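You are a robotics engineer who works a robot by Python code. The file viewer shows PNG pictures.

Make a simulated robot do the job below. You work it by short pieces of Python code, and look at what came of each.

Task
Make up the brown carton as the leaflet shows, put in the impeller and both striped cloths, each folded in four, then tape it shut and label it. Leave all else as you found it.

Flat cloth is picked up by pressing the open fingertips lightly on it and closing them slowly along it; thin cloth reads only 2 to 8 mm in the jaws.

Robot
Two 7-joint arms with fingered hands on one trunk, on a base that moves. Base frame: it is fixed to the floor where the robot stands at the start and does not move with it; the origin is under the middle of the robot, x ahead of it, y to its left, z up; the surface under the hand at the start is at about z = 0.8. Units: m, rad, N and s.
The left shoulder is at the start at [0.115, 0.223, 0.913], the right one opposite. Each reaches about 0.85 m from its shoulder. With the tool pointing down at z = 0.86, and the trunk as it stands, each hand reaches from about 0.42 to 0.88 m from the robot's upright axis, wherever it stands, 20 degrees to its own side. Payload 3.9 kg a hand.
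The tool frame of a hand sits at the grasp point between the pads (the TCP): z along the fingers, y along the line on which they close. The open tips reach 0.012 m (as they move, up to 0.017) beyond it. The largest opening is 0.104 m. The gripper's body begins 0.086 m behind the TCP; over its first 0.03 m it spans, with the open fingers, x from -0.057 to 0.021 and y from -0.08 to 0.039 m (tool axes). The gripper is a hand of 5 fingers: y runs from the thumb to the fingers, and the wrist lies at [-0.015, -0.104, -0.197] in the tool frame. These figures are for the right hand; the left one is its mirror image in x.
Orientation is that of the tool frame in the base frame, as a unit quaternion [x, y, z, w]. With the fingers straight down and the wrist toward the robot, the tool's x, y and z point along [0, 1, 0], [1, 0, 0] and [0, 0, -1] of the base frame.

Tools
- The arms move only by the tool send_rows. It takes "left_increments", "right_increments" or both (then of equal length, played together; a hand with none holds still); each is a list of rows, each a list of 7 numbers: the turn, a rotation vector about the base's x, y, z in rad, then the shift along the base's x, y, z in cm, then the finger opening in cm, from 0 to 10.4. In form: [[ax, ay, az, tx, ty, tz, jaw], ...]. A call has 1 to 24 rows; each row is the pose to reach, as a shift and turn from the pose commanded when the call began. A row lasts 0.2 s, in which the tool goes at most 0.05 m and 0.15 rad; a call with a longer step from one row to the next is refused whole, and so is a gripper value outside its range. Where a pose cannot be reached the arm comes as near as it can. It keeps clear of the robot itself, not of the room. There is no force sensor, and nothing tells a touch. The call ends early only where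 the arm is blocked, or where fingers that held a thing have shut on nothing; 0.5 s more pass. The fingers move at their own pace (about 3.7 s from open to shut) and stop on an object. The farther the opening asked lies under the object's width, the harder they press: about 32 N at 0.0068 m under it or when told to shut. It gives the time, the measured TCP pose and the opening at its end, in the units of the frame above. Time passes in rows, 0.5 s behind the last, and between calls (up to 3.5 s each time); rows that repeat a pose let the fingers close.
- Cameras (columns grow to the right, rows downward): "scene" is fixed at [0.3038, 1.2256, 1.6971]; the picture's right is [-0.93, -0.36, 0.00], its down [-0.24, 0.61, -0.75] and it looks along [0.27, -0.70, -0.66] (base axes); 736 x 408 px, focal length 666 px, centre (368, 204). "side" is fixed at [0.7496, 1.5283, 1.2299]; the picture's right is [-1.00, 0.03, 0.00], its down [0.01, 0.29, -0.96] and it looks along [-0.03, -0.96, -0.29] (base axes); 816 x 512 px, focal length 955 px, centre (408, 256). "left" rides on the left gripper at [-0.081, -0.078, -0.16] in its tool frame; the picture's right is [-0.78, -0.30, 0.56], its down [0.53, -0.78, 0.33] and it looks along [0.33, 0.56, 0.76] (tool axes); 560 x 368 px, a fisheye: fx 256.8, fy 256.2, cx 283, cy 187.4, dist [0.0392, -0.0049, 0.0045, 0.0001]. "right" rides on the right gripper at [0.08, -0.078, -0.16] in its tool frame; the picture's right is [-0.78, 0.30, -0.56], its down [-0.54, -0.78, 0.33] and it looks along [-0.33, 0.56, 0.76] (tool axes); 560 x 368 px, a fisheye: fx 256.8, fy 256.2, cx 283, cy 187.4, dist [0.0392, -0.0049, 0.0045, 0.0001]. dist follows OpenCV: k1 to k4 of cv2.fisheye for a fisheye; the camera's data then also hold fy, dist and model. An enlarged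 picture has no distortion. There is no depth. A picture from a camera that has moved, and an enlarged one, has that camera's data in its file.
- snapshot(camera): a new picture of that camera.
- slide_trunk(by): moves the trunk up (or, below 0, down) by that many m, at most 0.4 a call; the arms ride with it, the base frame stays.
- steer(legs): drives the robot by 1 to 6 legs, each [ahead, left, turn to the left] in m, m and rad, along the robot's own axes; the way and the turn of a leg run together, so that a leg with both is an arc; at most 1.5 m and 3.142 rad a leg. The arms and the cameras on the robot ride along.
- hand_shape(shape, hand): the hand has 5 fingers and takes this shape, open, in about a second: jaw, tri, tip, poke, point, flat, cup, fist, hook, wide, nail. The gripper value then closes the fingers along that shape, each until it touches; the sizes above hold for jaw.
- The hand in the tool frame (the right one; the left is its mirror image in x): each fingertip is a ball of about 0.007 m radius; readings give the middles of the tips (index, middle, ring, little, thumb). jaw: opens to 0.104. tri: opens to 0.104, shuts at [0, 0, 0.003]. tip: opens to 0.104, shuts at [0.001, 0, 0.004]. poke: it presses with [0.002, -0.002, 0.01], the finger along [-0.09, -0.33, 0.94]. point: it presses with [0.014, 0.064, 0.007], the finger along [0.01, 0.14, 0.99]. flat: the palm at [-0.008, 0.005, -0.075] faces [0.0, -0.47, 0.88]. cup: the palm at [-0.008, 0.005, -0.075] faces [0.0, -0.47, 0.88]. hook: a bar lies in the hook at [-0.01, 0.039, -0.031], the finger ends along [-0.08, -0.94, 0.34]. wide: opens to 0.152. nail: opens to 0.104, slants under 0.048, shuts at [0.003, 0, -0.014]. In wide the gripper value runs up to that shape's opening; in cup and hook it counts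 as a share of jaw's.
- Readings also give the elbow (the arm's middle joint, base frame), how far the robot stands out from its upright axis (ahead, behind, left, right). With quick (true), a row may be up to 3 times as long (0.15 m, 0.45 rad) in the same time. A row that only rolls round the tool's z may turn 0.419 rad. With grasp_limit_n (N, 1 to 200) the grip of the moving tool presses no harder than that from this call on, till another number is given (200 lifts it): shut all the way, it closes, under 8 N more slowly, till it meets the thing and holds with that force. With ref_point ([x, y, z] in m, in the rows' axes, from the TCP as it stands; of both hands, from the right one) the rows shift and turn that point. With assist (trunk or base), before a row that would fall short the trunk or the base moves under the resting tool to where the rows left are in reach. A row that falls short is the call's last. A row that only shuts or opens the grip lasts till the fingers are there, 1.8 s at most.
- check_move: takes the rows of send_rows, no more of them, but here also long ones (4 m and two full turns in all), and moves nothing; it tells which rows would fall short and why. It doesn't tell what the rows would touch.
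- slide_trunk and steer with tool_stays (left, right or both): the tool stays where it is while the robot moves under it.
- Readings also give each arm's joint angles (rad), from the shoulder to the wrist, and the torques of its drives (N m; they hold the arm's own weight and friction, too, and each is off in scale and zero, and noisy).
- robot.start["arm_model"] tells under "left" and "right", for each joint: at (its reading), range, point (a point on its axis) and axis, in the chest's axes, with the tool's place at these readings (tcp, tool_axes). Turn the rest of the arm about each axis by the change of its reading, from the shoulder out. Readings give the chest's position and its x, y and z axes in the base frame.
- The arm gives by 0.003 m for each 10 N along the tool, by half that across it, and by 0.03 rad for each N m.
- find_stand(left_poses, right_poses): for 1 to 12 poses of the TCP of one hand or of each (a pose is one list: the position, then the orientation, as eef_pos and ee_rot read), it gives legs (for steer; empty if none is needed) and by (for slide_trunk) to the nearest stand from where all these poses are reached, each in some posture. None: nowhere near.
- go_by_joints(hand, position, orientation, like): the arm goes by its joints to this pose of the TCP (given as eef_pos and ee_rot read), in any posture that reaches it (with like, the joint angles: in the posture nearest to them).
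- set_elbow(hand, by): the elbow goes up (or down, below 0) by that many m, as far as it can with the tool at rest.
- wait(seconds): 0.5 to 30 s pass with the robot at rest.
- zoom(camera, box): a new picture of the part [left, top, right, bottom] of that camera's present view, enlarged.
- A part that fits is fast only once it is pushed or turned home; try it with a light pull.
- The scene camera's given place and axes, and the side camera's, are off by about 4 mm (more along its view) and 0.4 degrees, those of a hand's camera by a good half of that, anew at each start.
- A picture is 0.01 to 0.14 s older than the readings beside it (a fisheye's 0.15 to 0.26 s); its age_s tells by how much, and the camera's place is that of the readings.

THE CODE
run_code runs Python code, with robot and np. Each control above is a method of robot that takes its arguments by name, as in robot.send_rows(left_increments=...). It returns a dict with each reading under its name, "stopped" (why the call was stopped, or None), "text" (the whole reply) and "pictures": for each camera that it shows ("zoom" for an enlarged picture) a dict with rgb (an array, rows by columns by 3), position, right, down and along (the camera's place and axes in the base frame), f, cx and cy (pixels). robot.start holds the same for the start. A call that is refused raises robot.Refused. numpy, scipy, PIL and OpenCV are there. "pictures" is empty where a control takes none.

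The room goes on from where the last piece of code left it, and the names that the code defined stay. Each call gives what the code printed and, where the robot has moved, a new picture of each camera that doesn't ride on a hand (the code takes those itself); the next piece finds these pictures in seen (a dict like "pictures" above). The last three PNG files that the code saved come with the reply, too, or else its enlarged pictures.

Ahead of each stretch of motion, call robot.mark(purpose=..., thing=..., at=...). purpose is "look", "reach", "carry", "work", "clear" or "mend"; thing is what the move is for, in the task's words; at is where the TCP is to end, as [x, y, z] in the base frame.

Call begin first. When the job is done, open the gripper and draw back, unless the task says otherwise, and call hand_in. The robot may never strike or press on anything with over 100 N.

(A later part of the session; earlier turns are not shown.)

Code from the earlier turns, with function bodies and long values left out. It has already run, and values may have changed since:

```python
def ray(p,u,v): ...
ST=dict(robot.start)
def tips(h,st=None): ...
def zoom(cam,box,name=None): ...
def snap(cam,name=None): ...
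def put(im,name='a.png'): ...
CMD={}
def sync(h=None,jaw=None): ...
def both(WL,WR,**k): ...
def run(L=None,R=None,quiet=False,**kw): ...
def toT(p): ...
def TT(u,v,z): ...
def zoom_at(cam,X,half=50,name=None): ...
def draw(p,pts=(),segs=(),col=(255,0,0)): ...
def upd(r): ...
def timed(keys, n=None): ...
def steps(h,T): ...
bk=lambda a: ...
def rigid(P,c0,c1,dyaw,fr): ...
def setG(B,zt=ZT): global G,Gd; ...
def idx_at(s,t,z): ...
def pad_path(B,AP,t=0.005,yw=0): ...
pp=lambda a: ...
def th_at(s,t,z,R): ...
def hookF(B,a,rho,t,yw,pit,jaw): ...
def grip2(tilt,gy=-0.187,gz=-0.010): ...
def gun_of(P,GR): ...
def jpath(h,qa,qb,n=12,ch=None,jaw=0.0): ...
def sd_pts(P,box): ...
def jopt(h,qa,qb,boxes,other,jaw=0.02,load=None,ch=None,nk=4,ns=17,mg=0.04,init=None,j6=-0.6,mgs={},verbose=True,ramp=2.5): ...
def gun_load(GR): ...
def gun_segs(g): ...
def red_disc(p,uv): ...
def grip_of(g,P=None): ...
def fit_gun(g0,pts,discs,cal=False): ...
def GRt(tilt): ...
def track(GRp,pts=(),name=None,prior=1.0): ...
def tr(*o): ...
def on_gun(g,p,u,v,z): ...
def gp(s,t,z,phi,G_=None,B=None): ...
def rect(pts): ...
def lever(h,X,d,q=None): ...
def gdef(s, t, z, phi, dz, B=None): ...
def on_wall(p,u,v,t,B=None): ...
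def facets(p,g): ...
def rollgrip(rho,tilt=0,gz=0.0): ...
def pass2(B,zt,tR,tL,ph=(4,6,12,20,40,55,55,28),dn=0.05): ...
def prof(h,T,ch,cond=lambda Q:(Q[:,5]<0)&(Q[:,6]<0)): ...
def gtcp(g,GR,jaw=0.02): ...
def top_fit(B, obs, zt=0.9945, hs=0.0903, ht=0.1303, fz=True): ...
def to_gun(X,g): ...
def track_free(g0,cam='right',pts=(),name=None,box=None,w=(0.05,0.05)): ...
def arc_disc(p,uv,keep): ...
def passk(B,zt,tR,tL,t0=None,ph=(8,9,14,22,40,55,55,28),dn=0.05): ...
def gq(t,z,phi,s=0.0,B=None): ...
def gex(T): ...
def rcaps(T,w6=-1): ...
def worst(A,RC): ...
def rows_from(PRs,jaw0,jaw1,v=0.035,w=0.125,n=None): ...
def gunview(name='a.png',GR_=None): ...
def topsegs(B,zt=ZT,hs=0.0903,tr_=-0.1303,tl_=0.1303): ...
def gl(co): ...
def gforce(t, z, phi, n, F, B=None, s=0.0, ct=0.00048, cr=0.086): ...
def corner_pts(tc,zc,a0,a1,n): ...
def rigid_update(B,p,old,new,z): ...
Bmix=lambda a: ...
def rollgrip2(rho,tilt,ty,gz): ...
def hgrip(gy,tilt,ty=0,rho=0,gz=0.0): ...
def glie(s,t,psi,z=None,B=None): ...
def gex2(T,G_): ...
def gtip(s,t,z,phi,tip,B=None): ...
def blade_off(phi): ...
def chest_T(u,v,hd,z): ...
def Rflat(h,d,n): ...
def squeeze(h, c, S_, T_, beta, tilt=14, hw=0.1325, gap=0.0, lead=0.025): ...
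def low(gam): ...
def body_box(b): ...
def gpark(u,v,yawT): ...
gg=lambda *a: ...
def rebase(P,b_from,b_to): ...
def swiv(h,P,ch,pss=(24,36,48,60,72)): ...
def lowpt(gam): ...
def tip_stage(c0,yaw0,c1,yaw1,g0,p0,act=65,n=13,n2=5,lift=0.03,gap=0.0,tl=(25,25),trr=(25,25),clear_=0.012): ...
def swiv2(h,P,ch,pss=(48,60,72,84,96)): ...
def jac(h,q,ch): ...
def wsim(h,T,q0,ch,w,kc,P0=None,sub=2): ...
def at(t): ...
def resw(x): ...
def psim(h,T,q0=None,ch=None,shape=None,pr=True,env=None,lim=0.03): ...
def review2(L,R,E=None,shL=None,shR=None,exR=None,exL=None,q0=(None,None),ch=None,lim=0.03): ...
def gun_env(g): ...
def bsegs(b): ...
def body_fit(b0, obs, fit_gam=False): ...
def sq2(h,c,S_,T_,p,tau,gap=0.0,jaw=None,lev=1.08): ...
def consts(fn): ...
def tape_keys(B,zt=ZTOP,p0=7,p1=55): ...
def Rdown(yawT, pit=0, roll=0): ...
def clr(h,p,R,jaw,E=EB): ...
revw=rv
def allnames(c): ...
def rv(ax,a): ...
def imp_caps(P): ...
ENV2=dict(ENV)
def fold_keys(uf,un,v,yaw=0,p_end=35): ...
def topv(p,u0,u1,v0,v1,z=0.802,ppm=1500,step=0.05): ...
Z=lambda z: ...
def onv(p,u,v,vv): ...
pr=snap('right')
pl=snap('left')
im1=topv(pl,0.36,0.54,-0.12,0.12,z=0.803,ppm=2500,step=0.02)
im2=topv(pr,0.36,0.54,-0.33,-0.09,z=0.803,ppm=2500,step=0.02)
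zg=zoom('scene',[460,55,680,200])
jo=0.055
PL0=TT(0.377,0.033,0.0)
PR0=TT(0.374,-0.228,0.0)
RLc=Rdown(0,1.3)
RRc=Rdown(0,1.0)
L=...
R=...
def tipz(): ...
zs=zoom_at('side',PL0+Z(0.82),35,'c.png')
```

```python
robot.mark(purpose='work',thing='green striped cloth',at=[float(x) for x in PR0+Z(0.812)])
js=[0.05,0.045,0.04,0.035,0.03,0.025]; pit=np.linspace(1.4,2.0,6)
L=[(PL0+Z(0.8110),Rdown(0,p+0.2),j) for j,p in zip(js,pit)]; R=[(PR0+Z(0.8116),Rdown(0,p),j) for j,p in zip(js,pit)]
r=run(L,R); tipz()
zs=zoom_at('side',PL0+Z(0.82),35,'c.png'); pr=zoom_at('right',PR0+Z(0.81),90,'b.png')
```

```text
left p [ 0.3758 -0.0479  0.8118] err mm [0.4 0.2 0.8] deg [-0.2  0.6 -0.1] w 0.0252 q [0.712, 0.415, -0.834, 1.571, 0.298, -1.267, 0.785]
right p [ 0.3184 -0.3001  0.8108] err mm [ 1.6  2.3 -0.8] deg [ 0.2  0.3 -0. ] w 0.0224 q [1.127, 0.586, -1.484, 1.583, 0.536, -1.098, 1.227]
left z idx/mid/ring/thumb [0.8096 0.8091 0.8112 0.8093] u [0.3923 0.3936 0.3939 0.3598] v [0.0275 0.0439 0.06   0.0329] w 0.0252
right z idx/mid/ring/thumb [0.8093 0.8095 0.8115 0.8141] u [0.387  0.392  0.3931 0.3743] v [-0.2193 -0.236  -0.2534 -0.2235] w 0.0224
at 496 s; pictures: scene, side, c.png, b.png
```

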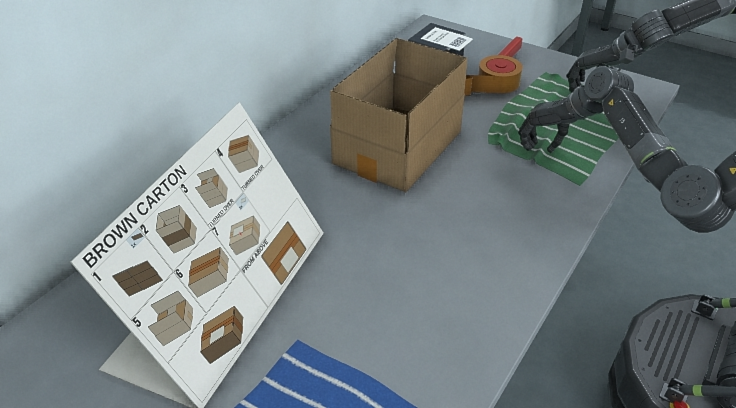

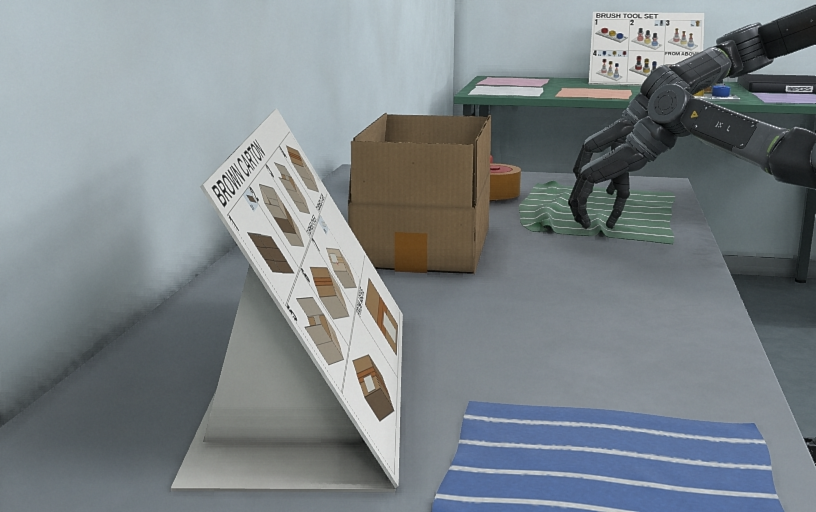

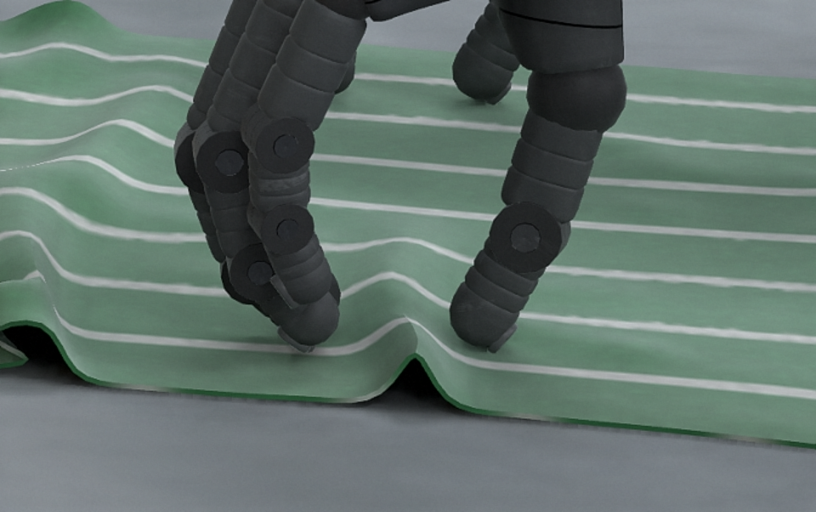

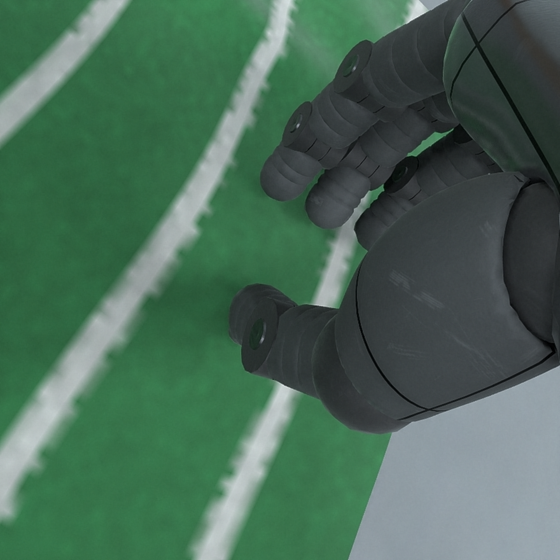

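```python
r=robot.snapshot(camera='right'); print(r['text'][:1500])
zs=zoom_at('side',PR0+Z(0.82),30,'c.png'); pr=zoom_at('right',PR0+Z(0.81),90,'b.png'); pl=zoom_at('left',PL0+Z(0.81),90,'a.png')
```

```text
taken
at 496 s; pictures: c.png, b.png, a.png
```

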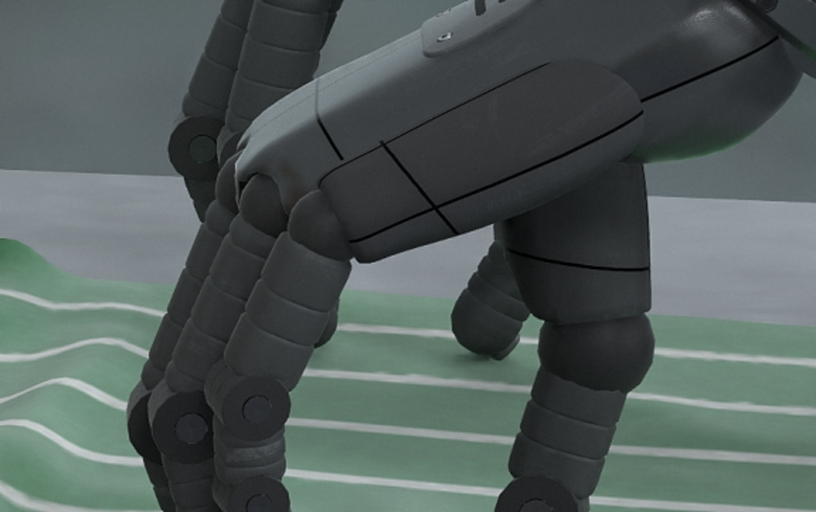

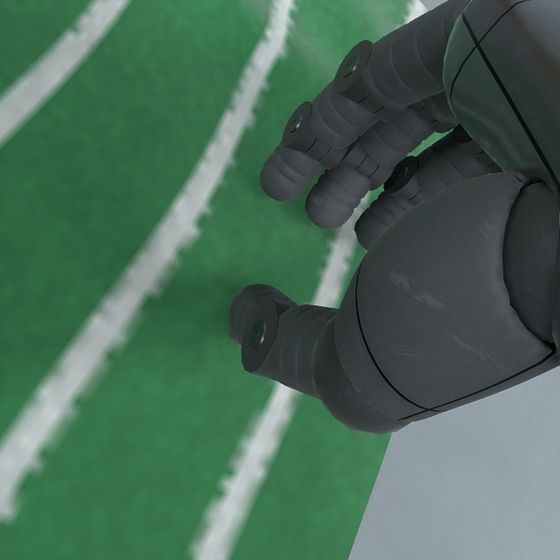

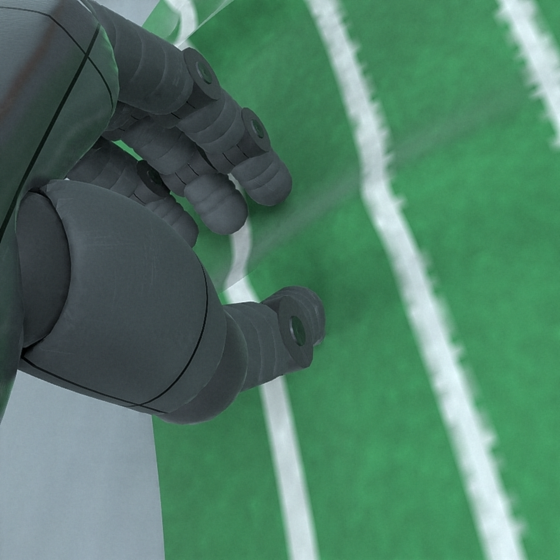

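```python
zs=zoom('side',[505,170,705,260]); zg=zoom('scene',[460,55,680,200])
put(topv(zs,0.2,0.55,-0.33,0.17,ppm=1800,step=0.02),'a.png'); put(topv(zg,0.2,0.55,-0.33,0.17,ppm=1800,step=0.02),'c.png')
put(draw(pr,list(tips('right'))),'b.png'); print(ST['right_fingertips'],ST['left_fingertips'])
```

```text
[[0.0061, 0.0119, 0.0019], [-0.0106, 0.0169, 0.0018], [-0.028, 0.0181, -0.0002], [-0.0417, 0.02, -0.0115], [0.0019, -0.0006, -0.0033]] [[-0.0057, 0.0149, 0.0027], [0.0107, 0.0161, 0.0031], [0.0268, 0.0164, 0.0009], [0.0437, 0.0178, -0.0123], [-0.0004, -0.0176, 0.002]]
at 496 s; pictures: a.png, c.png, b.png
```

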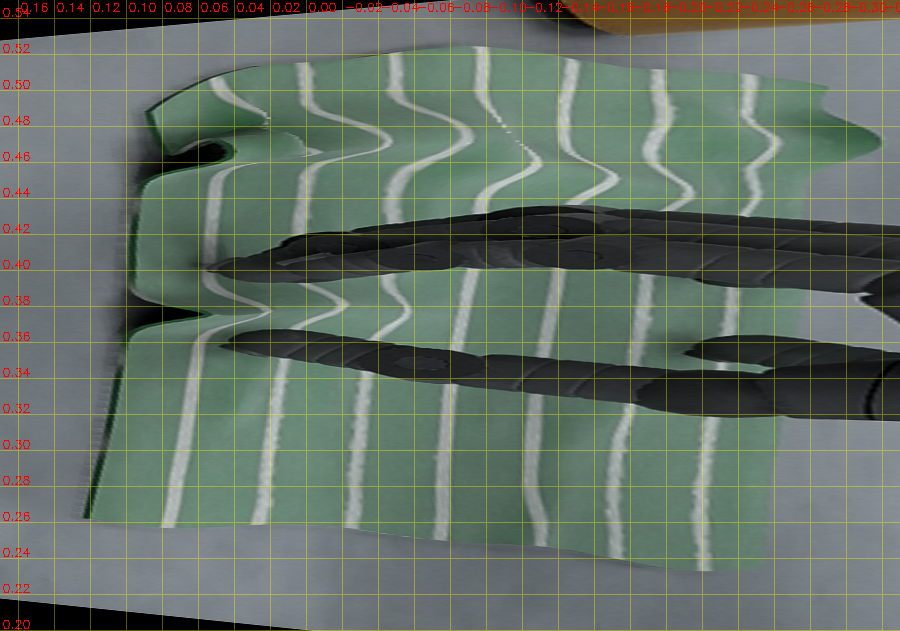

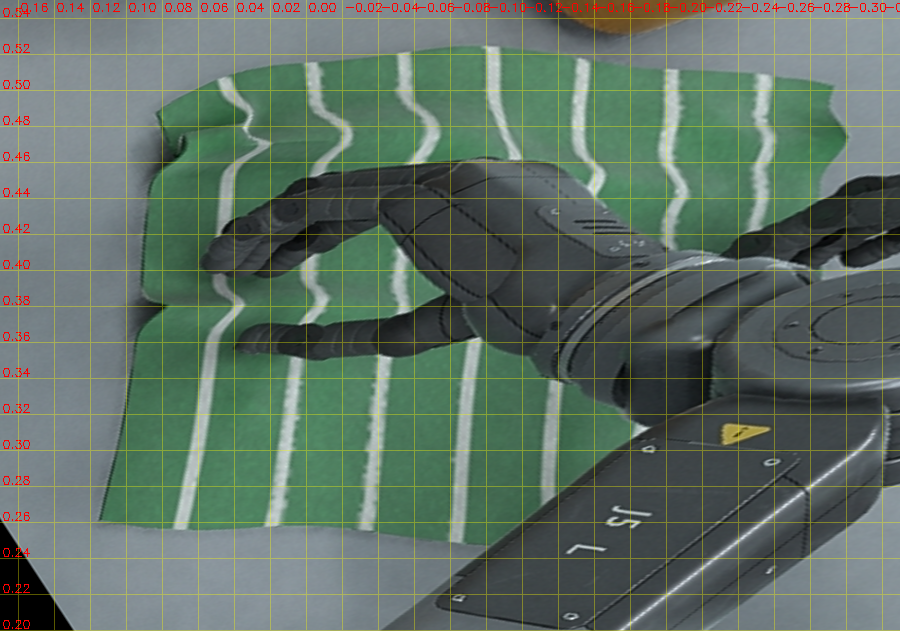

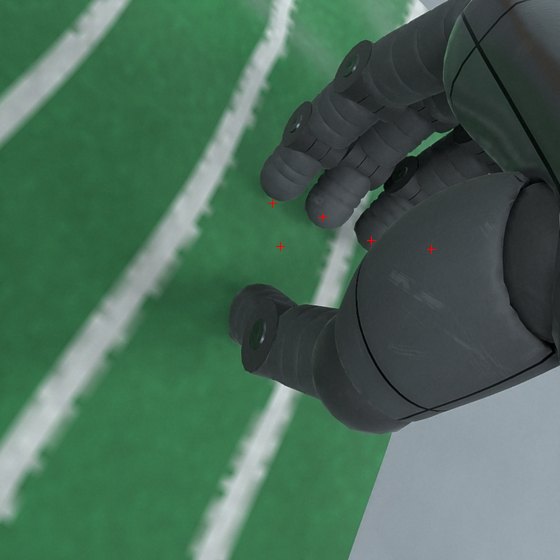

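```python
upd(robot.wait(seconds=0.5)); tipz(); print(ST['right_fingertips'],ST['left_fingertips'])
pr=zoom_at('right',PR0+Z(0.81),90); put(draw(pr,list(tips('right'))),'b.png'); zs=zoom_at('side',PL0+Z(0.82),35,'c.png')
```

```text
left z idx/mid/ring/thumb [0.8097 0.8114 0.8141 0.8095] u [0.3973 0.3977 0.3978 0.358 ] v [0.0275 0.044  0.0604 0.0335] w 0.0252
right z idx/mid/ring/thumb [0.8111 0.8107 0.8145 0.8103] u [0.3947 0.3951 0.3961 0.3534] v [-0.2189 -0.2362 -0.2534 -0.2253] w 0.0256
[[0.0063, 0.0187, 0.0034], [-0.011, 0.0191, 0.0037], [-0.0282, 0.0202, -0.0001], [-0.0433, 0.022, -0.0117], [-0.0001, -0.0226, 0.0029]] [[-0.006, 0.0188, 0.0042], [0.0105, 0.0192, 0.0024], [0.0269, 0.0193, -0.0004], [0.0418, 0.0222, -0.0131], [-0.0001, -0.0205, 0.003]]
at 497 s; pictures: scene, side, b.png, c.png
```

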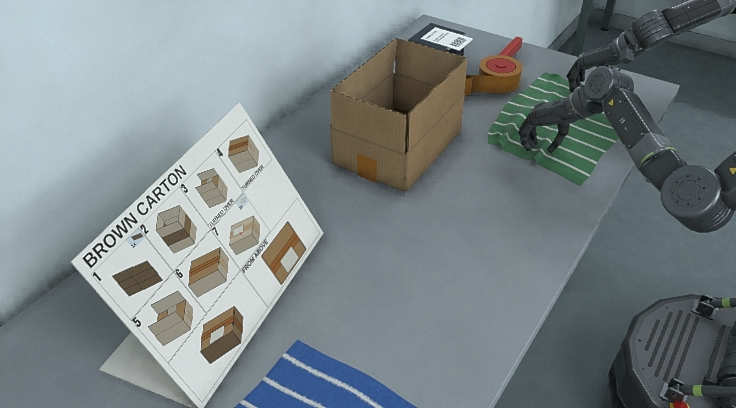

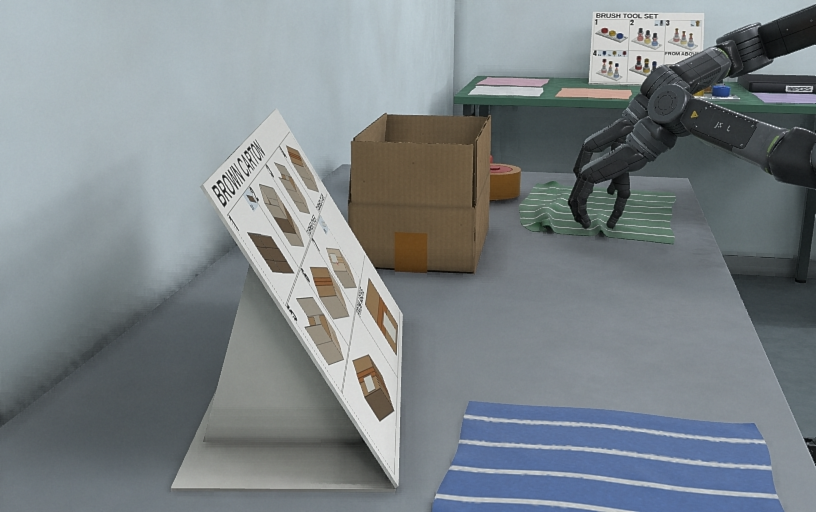

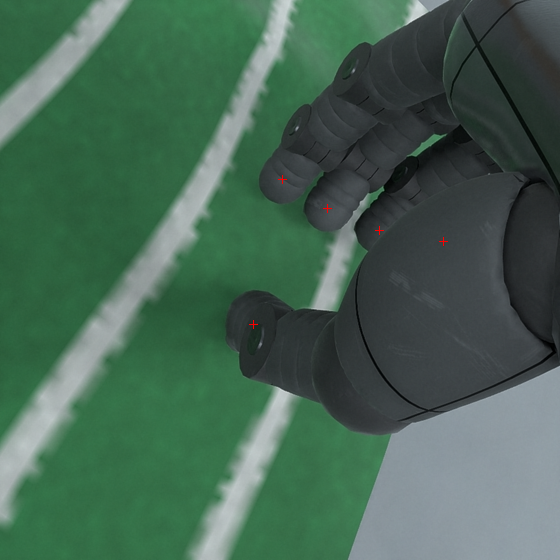

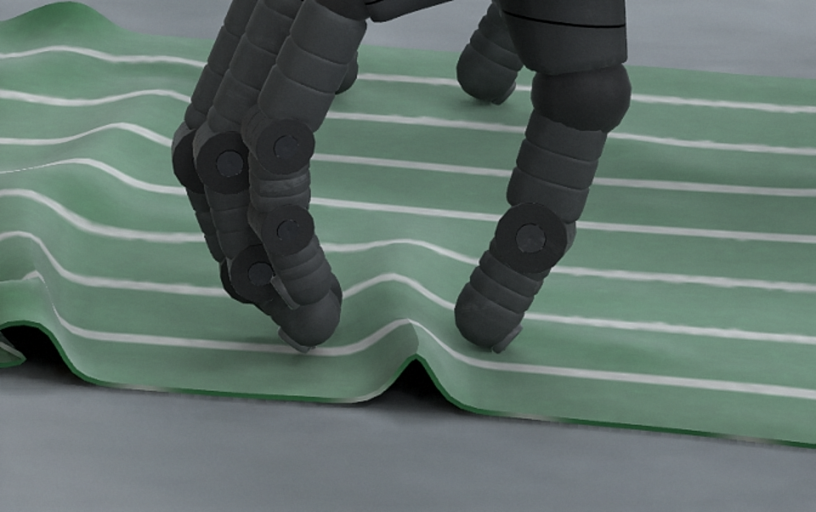

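```python
jo=0.08
PL0=TT(0.472,0.035,0.0); PR0=TT(0.470,-0.234,0.0)
RLc=Rdown(0,-0.6); RRc=Rdown(0,-1.2)
robot.mark(purpose='mend',thing='green striped cloth',at=[float(x) for x in PR0+Z(0.811)])
cl,cr=CMD['left'],CMD['right']
L=timed([(0,cl),(1,(cl[0]+Z(0.012),cl[1],0.028)),(3,(cl[0]+Z(0.035)+TT(0.015,0,0),RLc,0.04)),(8,(PL0+Z(0.845),RLc,0.068)),(11,(PL0+Z(0.82),RLc,jo)),(12,(PL0+Z(0.813),RLc,jo)),(13,(PL0+Z(0.8095),RLc,jo))])
R=timed([(0,cr),(1,(cr[0]+Z(0.012),cr[1],0.028)),(3,(cr[0]+Z(0.035)+TT(0.015,0,0),RRc,0.04)),(8,(PR0+Z(0.845),RRc,0.068)),(11,(PR0+Z(0.82),RRc,jo)),(12,(PR0+Z(0.8135),RRc,jo)),(13,(PR0+Z(0.8102),RRc,jo))])
sl,sr,dm=revw(L,R,ENV2)
r=run(L,R); tipz()
zs=zoom_at('side',PL0+Z(0.82),40,'c.png'); pr=zoom_at('right',PR0+Z(0.81),110,'b.png'); pl=zoom_at('left',PL0+Z(0.81),110,'a.png')
```

```text
left n 13 ikerr 0.0000 margin 0.62 (J2 row 12) elbow z min 0.966 q [ 0.94  0.22 -0.82  1.01  0.4  -1.08  0.58] {'table': (-0.002, 12)}
right n 13 ikerr 0.0000 margin 0.77 (J2 row 12) elbow z min 1.069 q [ 1.19  0.37 -1.41  1.03  0.77 -0.93  0.86] {'table': (-0.002, 12), 'gunroll': (-0.01, 11)}
 arms 0.061 row 1 chest 0.299 steps [0.021, 0.024] [0.022, 0.028]
  near: table:L -0.002@12, table:R -0.002@12, gunroll:R -0.010@11, wN:L 0.022@10, N:L 0.026@7, wR:L 0.026@10, R:L 0.029@7
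left p [ 0.4695 -0.0656  0.8119] err mm [0.9 0.8 2.4] deg [-0.3 -0.6 -0. ] w 0.082 q [0.927, 0.23, -0.805, 1.045, 0.389, -1.089, 0.583]
right p [ 0.4118 -0.3263  0.8138] err mm [2.4 2.5 3.6] deg [-0.4 -0.7 -0. ] w 0.0812 q [1.208, 0.372, -1.435, 1.056, 0.761, -0.93, 0.897]
left z idx/mid/ring/thumb [0.8069 0.8079 0.8119 0.8085] u [0.5192 0.5194 0.5204 0.4253] v [0.0296 0.0468 0.0639 0.036 ] w 0.082
right z idx/mid/ring/thumb [0.8094 0.8099 0.812  0.8115] u [0.5189 0.5179 0.519  0.4234] v [-0.2254 -0.2426 -0.2588 -0.2307] w 0.0812
at 500 s; pictures: scene, side, c.png, b.png, a.png
```

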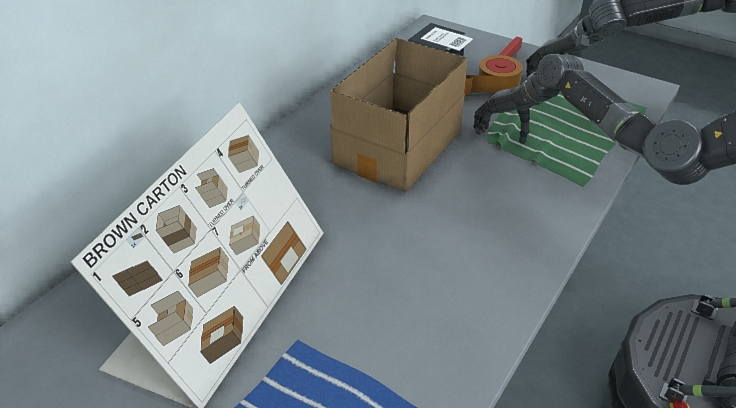

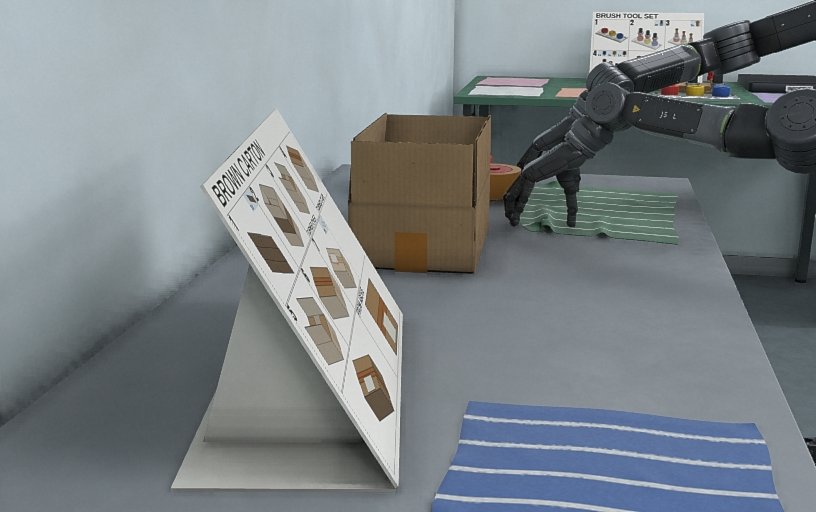

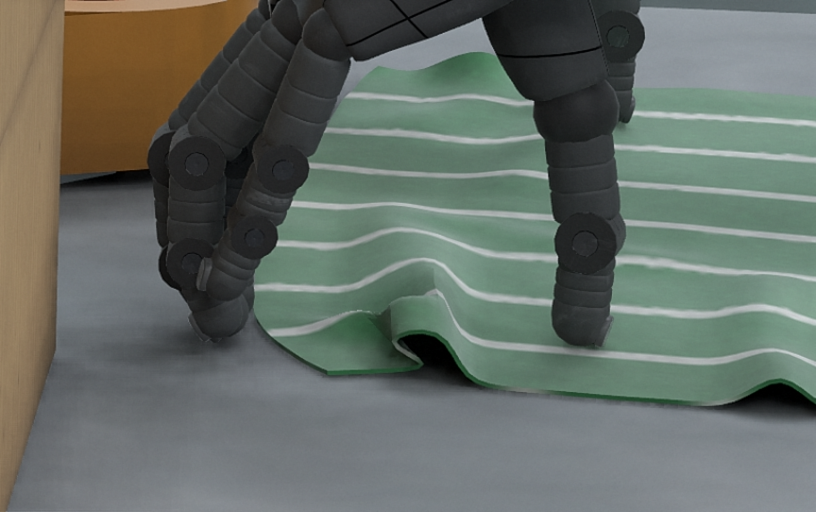

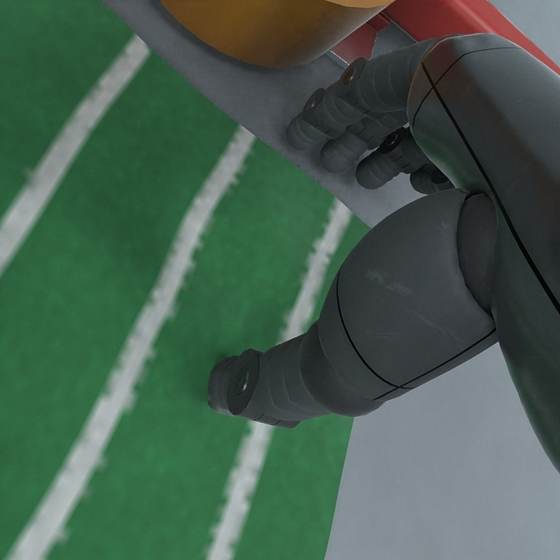

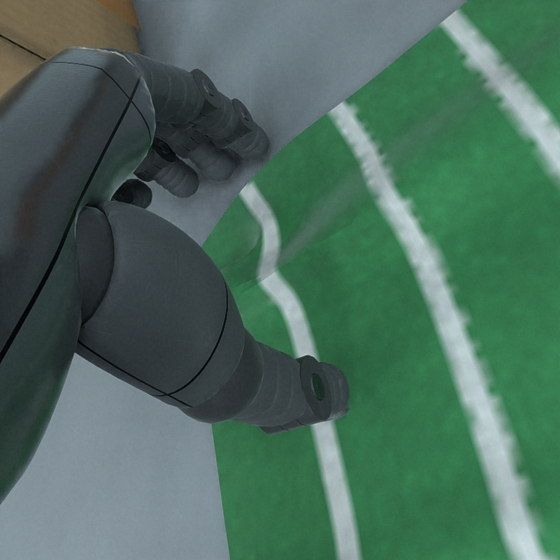

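```python
robot.mark(purpose='work',thing='green striped cloth',at=[float(x) for x in PR0+Z(0.812)])
js=np.linspace(0.075,0.03,10)
L=[(PL0+Z(z),RLc,j) for j,z in zip(js,np.linspace(0.8098,0.8108,10))]; R=[(PR0+Z(z),RRc,j) for j,z in zip(js,np.linspace(0.811,0.812,10))]
r=run(L,R); tipz()
zs=zoom_at('side',PL0+Z(0.82),40,'c.png'); pr=zoom_at('right',PR0+Z(0.81),110,'b.png'); pl=zoom_at('left',PL0+Z(0.81),110,'a.png')
```

```text
STOPPED stopped in row 5 (right hand): the held thing left the tool; the commanded pose is now the measured one
time_s: 504.6
left_eef_pos: [0.4705, -0.0658, 0.812]
left_ee_rot: [0.779, 0.627, -0.003, -0.001]
left_width: 0.0604
left_shape: jaw
left_fingertips: [[-0.0064, 0.0377, 0.0042], [0.011, 0.0339, 0.0036], [0.0277, 0.0354, 0.0002], [0.0439, 0.0376, -0.0124], [-0.0008, -0.0397, 0.003]]
left_joint angles: [0.93, 0.229, -0.803, 1.04, 0.394, -1.093, 0.579]
left_joint torques: [16.11, -1.0, 4.03, 4.22, -0.27, 0.28, 0.08]
left_elbow: [0.136, 0.163, 1.003]
right_eef_pos: [0.4123, -0.3258, 0.8145]
right_ee_rot: [0.778, 0.628, -0.003, -0.004]
right_width: 0.0592
right_shape: jaw
right_fingertips: [[0.0055,
left p [ 0.4705 -0.0658  0.812 ] err mm [1.9 0.6 1.2] deg [-0.3 -0.2 -0. ] w 0.0604 q [0.93, 0.229, -0.803, 1.04, 0.394, -1.093, 0.579]
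right p [ 0.4123 -0.3258  0.8145] err mm [2.9 3.  2.5] deg [-0.1 -0.6  0.1] w 0.0592 q [1.208, 0.375, -1.431, 1.061, 0.764, -0.932, 0.895]
Traceback (most recent call last):
  File "code338", line 5, in <module>
    r=run(L,R); tipz()
RuntimeError: stopped
at 505 s; pictures: scene, side
```

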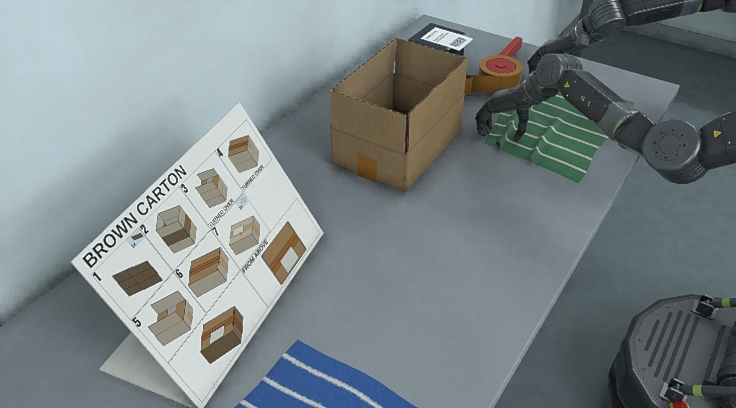

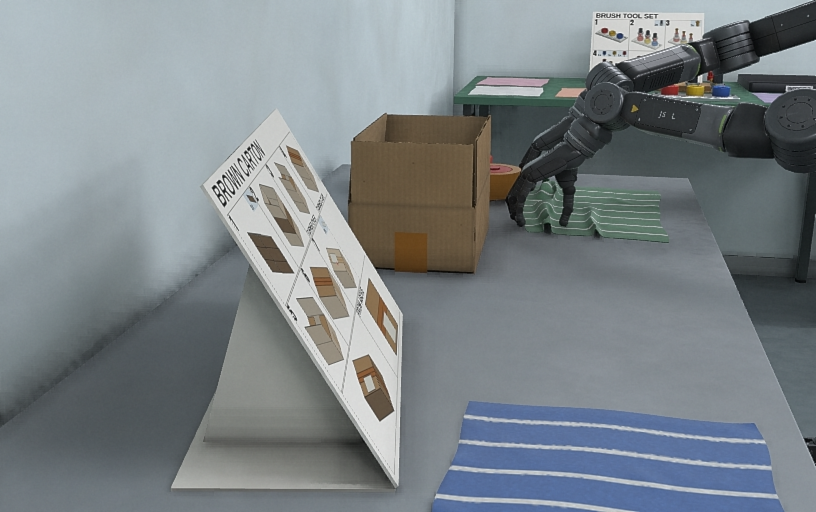

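```python
sync('left',0.058); sync('right',0.058); tipz()
zs=zoom_at('side',TT(0.40,0.0,0.82),60,'c.png'); pr=snap('right','b.png'); zg=zoom('scene',[460,55,680,200],'a.png')
```

```text
left z idx/mid/ring/thumb [0.8076 0.8082 0.8115 0.8092] u [0.5114 0.5076 0.5091 0.434 ] v [0.0295 0.0469 0.0636 0.0352] w 0.0604
right z idx/mid/ring/thumb [0.8103 0.81   0.8133 0.8124] u [0.5143 0.5093 0.5078 0.437 ] v [-0.2249 -0.2417 -0.2583 -0.2303] w 0.0592
at 506 s; pictures: c.png, b.png, a.png
```

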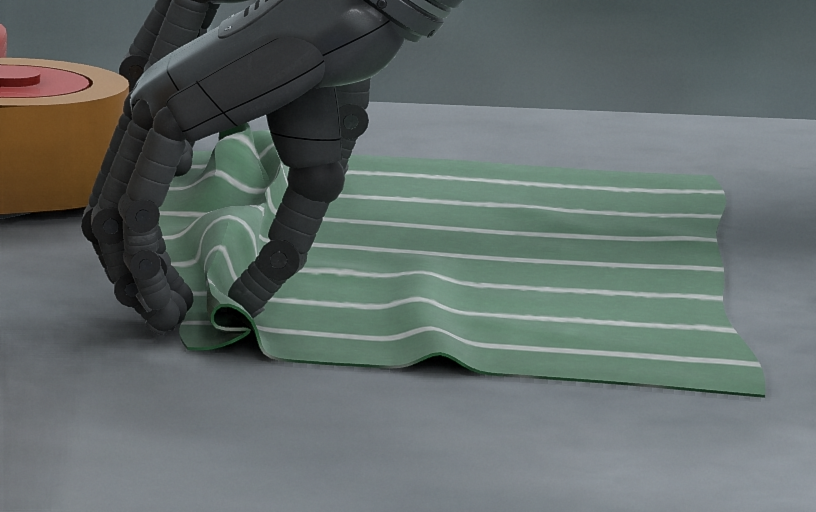

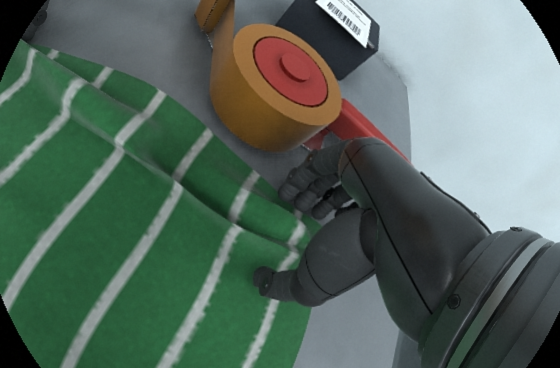

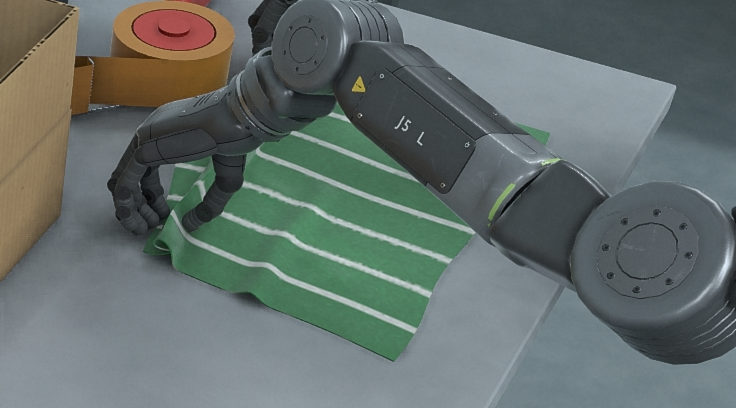

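```python
RLc=Rdown(0,0.5); RRc=Rdown(0,0.3)
PL0=TT(0.473,0.035,0.0); PR0=TT(0.471,-0.234,0.0)
js=np.linspace(0.055,0.012,9)
L=[(PL0+Z(0.8148),RLc,j) for j in js]; R=[(PR0+Z(0.8162),RRc,j) for j in js]
r=run(L,R); tipz()
zs=zoom_at('side',PL0+Z(0.82),40,'c.png'); pr=zoom_at('right',PR0+Z(0.81),110,'b.png'); pl=zoom_at('left',PL0+Z(0.81),110,'a.png')
```

```text
left p [ 0.4694 -0.0661  0.8146] err mm [-0.2  0.5 -0.2] deg [ 0.1  0.  -0. ] w 0.0096 q [0.922, 0.237, -0.805, 1.073, 0.379, -1.098, 0.593]
right p [ 0.4095 -0.329   0.815 ] err mm [-0.8 -0.  -1.2] deg [-0.1  0.3  0.1] w 0.0112 q [1.204, 0.394, -1.433, 1.094, 0.742, -0.935, 0.916]
left z idx/mid/ring/thumb [0.8119 0.8125 0.8152 0.8152] u [0.4834 0.4843 0.4825 0.471 ] v [0.028  0.0471 0.0639 0.0346] w 0.0096
right z idx/mid/ring/thumb [0.8119 0.8119 0.8135 0.8146] u [0.4814 0.4838 0.4802 0.4677] v [-0.2295 -0.2452 -0.263  -0.2334] w 0.0112
at 511 s; pictures: scene, side, c.png, b.png, a.png
```

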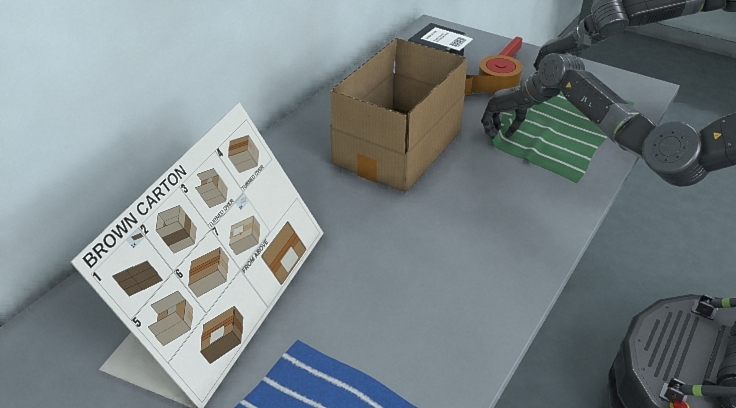

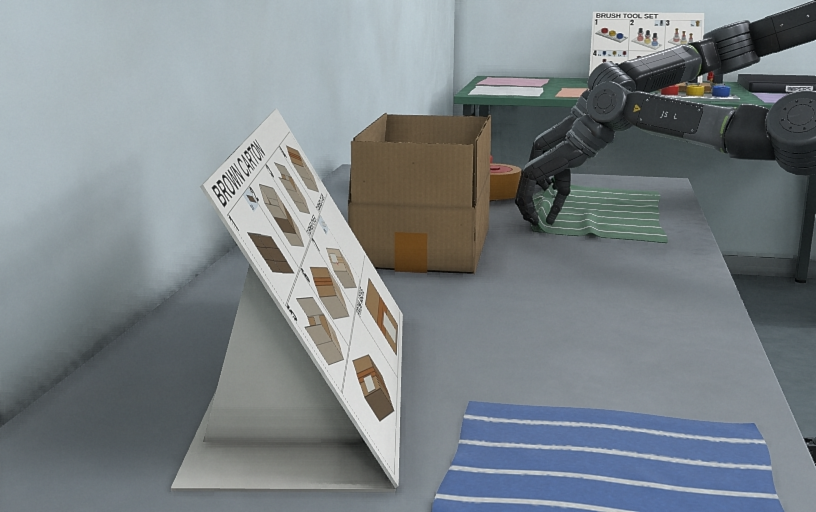

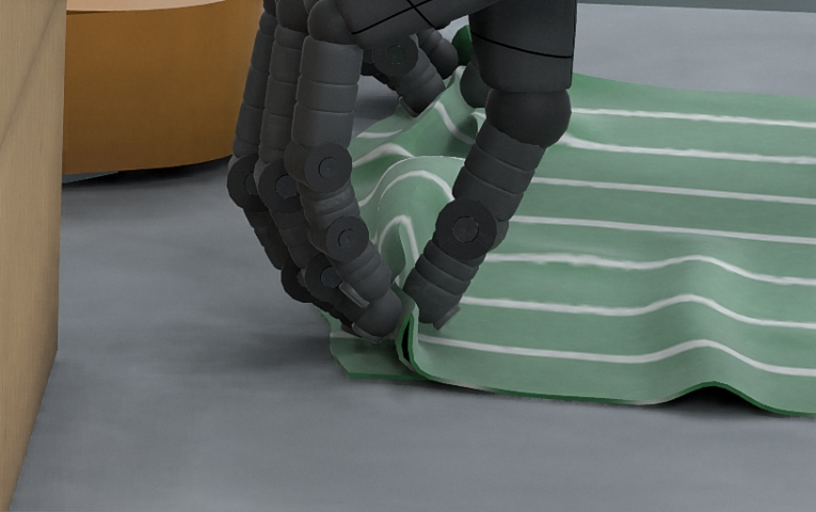

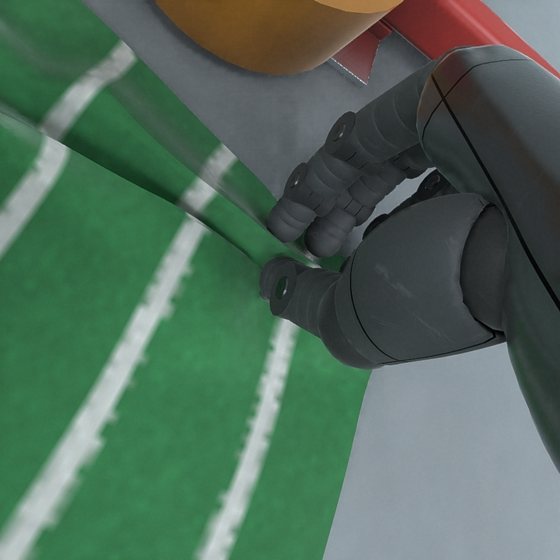

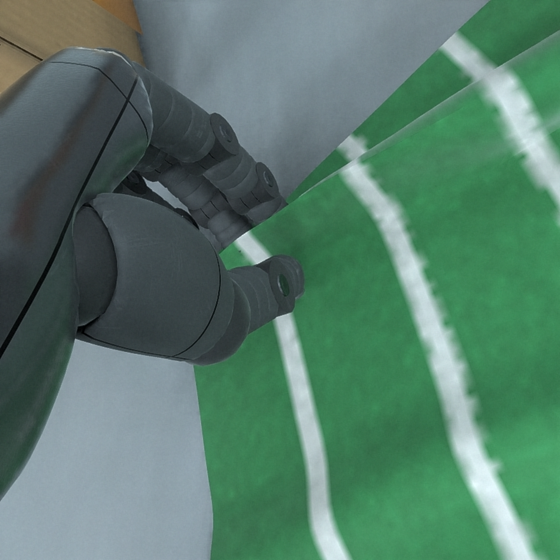

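```python
jh=0.002
r=run([(PL0+Z(0.8148),RLc,jh)],[(PR0+Z(0.8155),RRc,jh)],grasp_limit_n=10); tipz()
zs=zoom_at('side',PL0+Z(0.82),40,'a.png')
L=[(PL0+Z(z),RLc,jh) for z in (0.82,0.83,0.843,0.855)]; R=[(PR0+Z(z),RRc,jh) for z in (0.82,0.83,0.843,0.855)]
r=run(L,R); tipz()
zs=zoom_at('side',PL0+Z(0.83),45,'c.png'); pr=zoom_at('right',PR0+Z(0.84),110,'b.png')
```

```text
left p [ 0.4691 -0.066   0.8145] err mm [-0.5  0.6 -0.3] deg [ 0.1  0.  -0. ] w 0.0 q [0.92, 0.239, -0.805, 1.073, 0.379, -1.098, 0.593]
right p [ 0.4094 -0.329   0.815 ] err mm [-0.9 -0.  -0.5] deg [-0.1  0.3  0.1] w 0.0036 q [1.204, 0.394, -1.433, 1.094, 0.744, -0.935, 0.915]
left z idx/mid/ring/thumb [0.8095 0.8089 0.8147 0.8097] u [0.4769 0.4756 0.4721 0.4637] v [0.0285 0.0465 0.0626 0.0355] w 0.0
right z idx/mid/ring/thumb [0.8108 0.8122 0.814  0.8133] u [0.4793 0.48   0.4751 0.4653] v [-0.2286 -0.2451 -0.262  -0.2335] w 0.0036
left p [ 0.4693 -0.0658  0.8546] err mm [-0.3  0.8 -0.4] deg [ 0.1  0.  -0. ] w 0.0 q [0.956, 0.257, -0.782, 1.152, 0.401, -1.199, 0.586]
right p [ 0.4098 -0.3293  0.8536] err mm [-0.5 -0.3 -1.4] deg [-0.1  0.3 -0. ] w 0.0036 q [1.251, 0.424, -1.401, 1.166, 0.773, -1.016, 0.901]
left z idx/mid/ring/thumb [0.8502 0.8483 0.8548 0.8498] u [0.478  0.476  0.4723 0.4639] v [0.0295 0.0462 0.0629 0.0357] w 0.0
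right z idx/mid/ring/thumb [0.8494 0.8508 0.8526 0.8519] u [0.4797 0.4804 0.4755 0.4657] v [-0.2289 -0.2454 -0.2622 -0.2337] w 0.0036
at 515 s; pictures: scene, side, a.png, c.png, b.png
```

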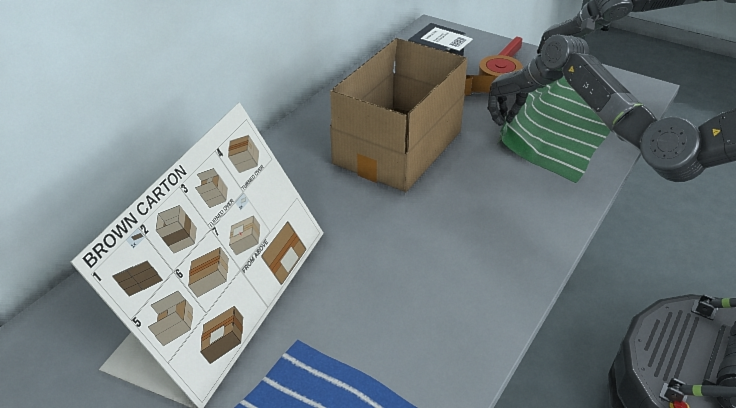

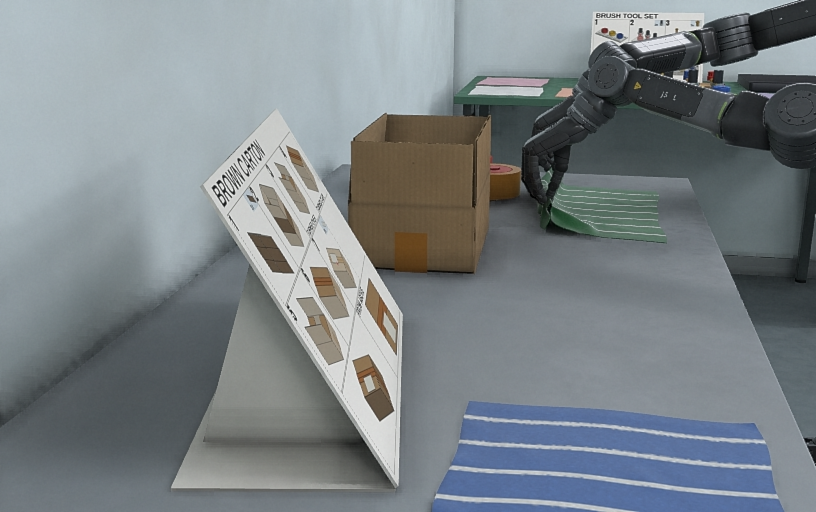

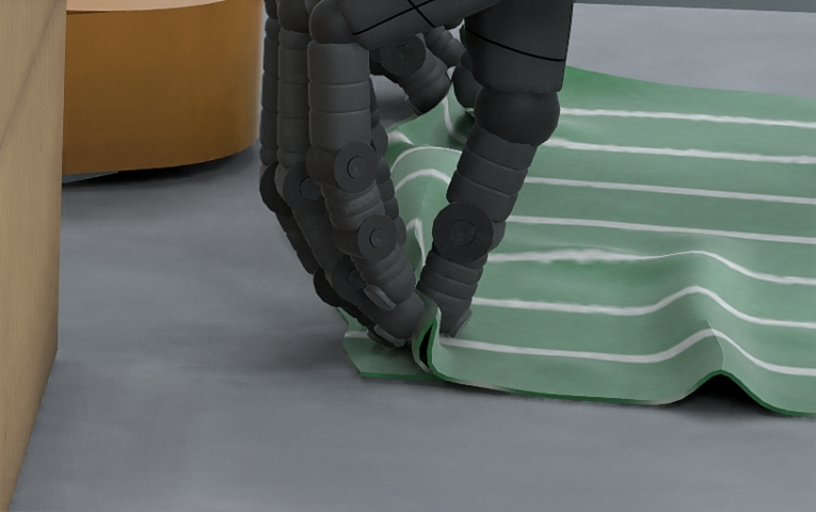

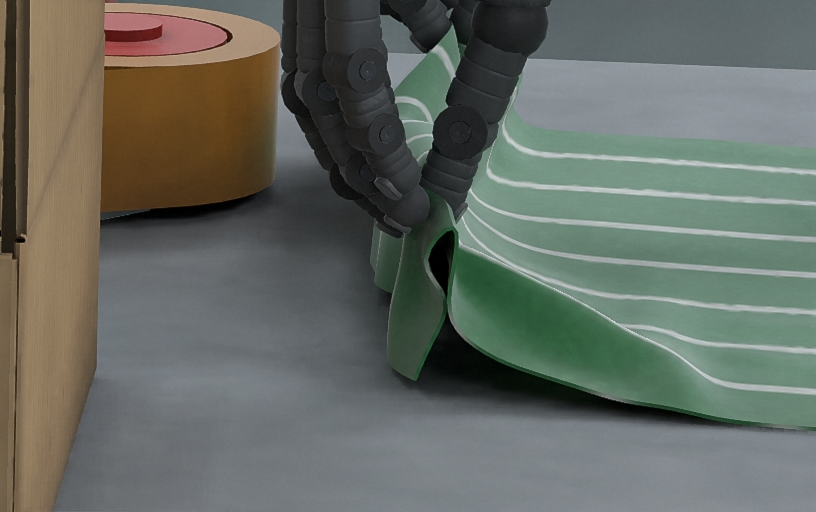

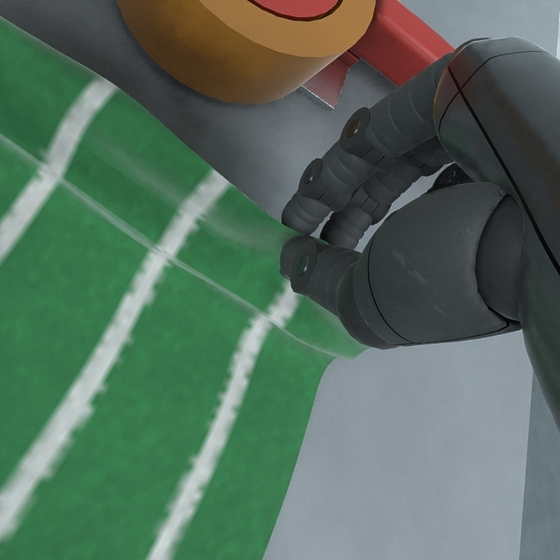

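```python
robot.mark(purpose='work',thing='green striped cloth',at=[float(x) for x in TT(0.30,-0.24,0.90)])
vL,vR=0.042,-0.241
def PP2(u,z,pit=0.5,vl=None,vr=None,j=None):
    j=jh if j is None else j
    return (TT(u,vL if vl is None else vl,z),Rdown(0,pit),j),(TT(u,vR if vr is None else vr,z),Rdown(0,pit),j)
ks=[PP2(0.465,0.93,vl=0.039,vr=-0.238),PP2(0.46,1.01),PP2(0.46,1.055)]
L,R=both([k[0] for k in ks],[k[1] for k in ks],n=10)
sl,sr,dm=revw(L,R,ENV2)
r=run(L,R); tipz()
zs=zoom_at('side',TT(0.45,0,0.93),100,'c.png'); zg=zoom('scene',[420,0,700,190],'a.png')
```

```text
left n 10 ikerr 0.0000 margin 0.40 (J6 row 9) elbow z min 1.014 q [ 1.25  0.28 -0.69  1.31  0.55 -1.61  0.55] {}
right n 10 ikerr 0.0000 margin 0.64 (J6 row 9) elbow z min 1.093 q [ 1.53  0.48 -1.26  1.32  0.97 -1.36  0.8 ] {}
 arms 0.070 row 0 chest 0.384 steps [0.028, 0.0] [0.028, 0.001]
  near: gunroll:R 0.032@0
left p [ 0.4579 -0.0572  1.0545] err mm [-0.5 -0.2 -0.5] deg [ 0.1  0.  -0. ] w 0.0 q [1.239, 0.281, -0.689, 1.323, 0.546, -1.614, 0.548]
right p [ 0.3979 -0.3332  1.0538] err mm [-0.2  0.3 -1.2] deg [-0.1  0.4 -0. ] w 0.0036 q [1.543, 0.489, -1.278, 1.325, 0.986, -1.363, 0.806]
left z idx/mid/ring/thumb [1.0501 1.0488 1.0547 1.051 ] u [0.465  0.4624 0.4593 0.4515] v [0.0355 0.0534 0.0689 0.0411] w 0.0
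right z idx/mid/ring/thumb [1.0496 1.0511 1.0528 1.0521] u [0.469  0.4696 0.4647 0.455 ] v [-0.2352 -0.2517 -0.2686 -0.2401] w 0.0036
at 519 s; pictures: scene, side, c.png, a.png
```

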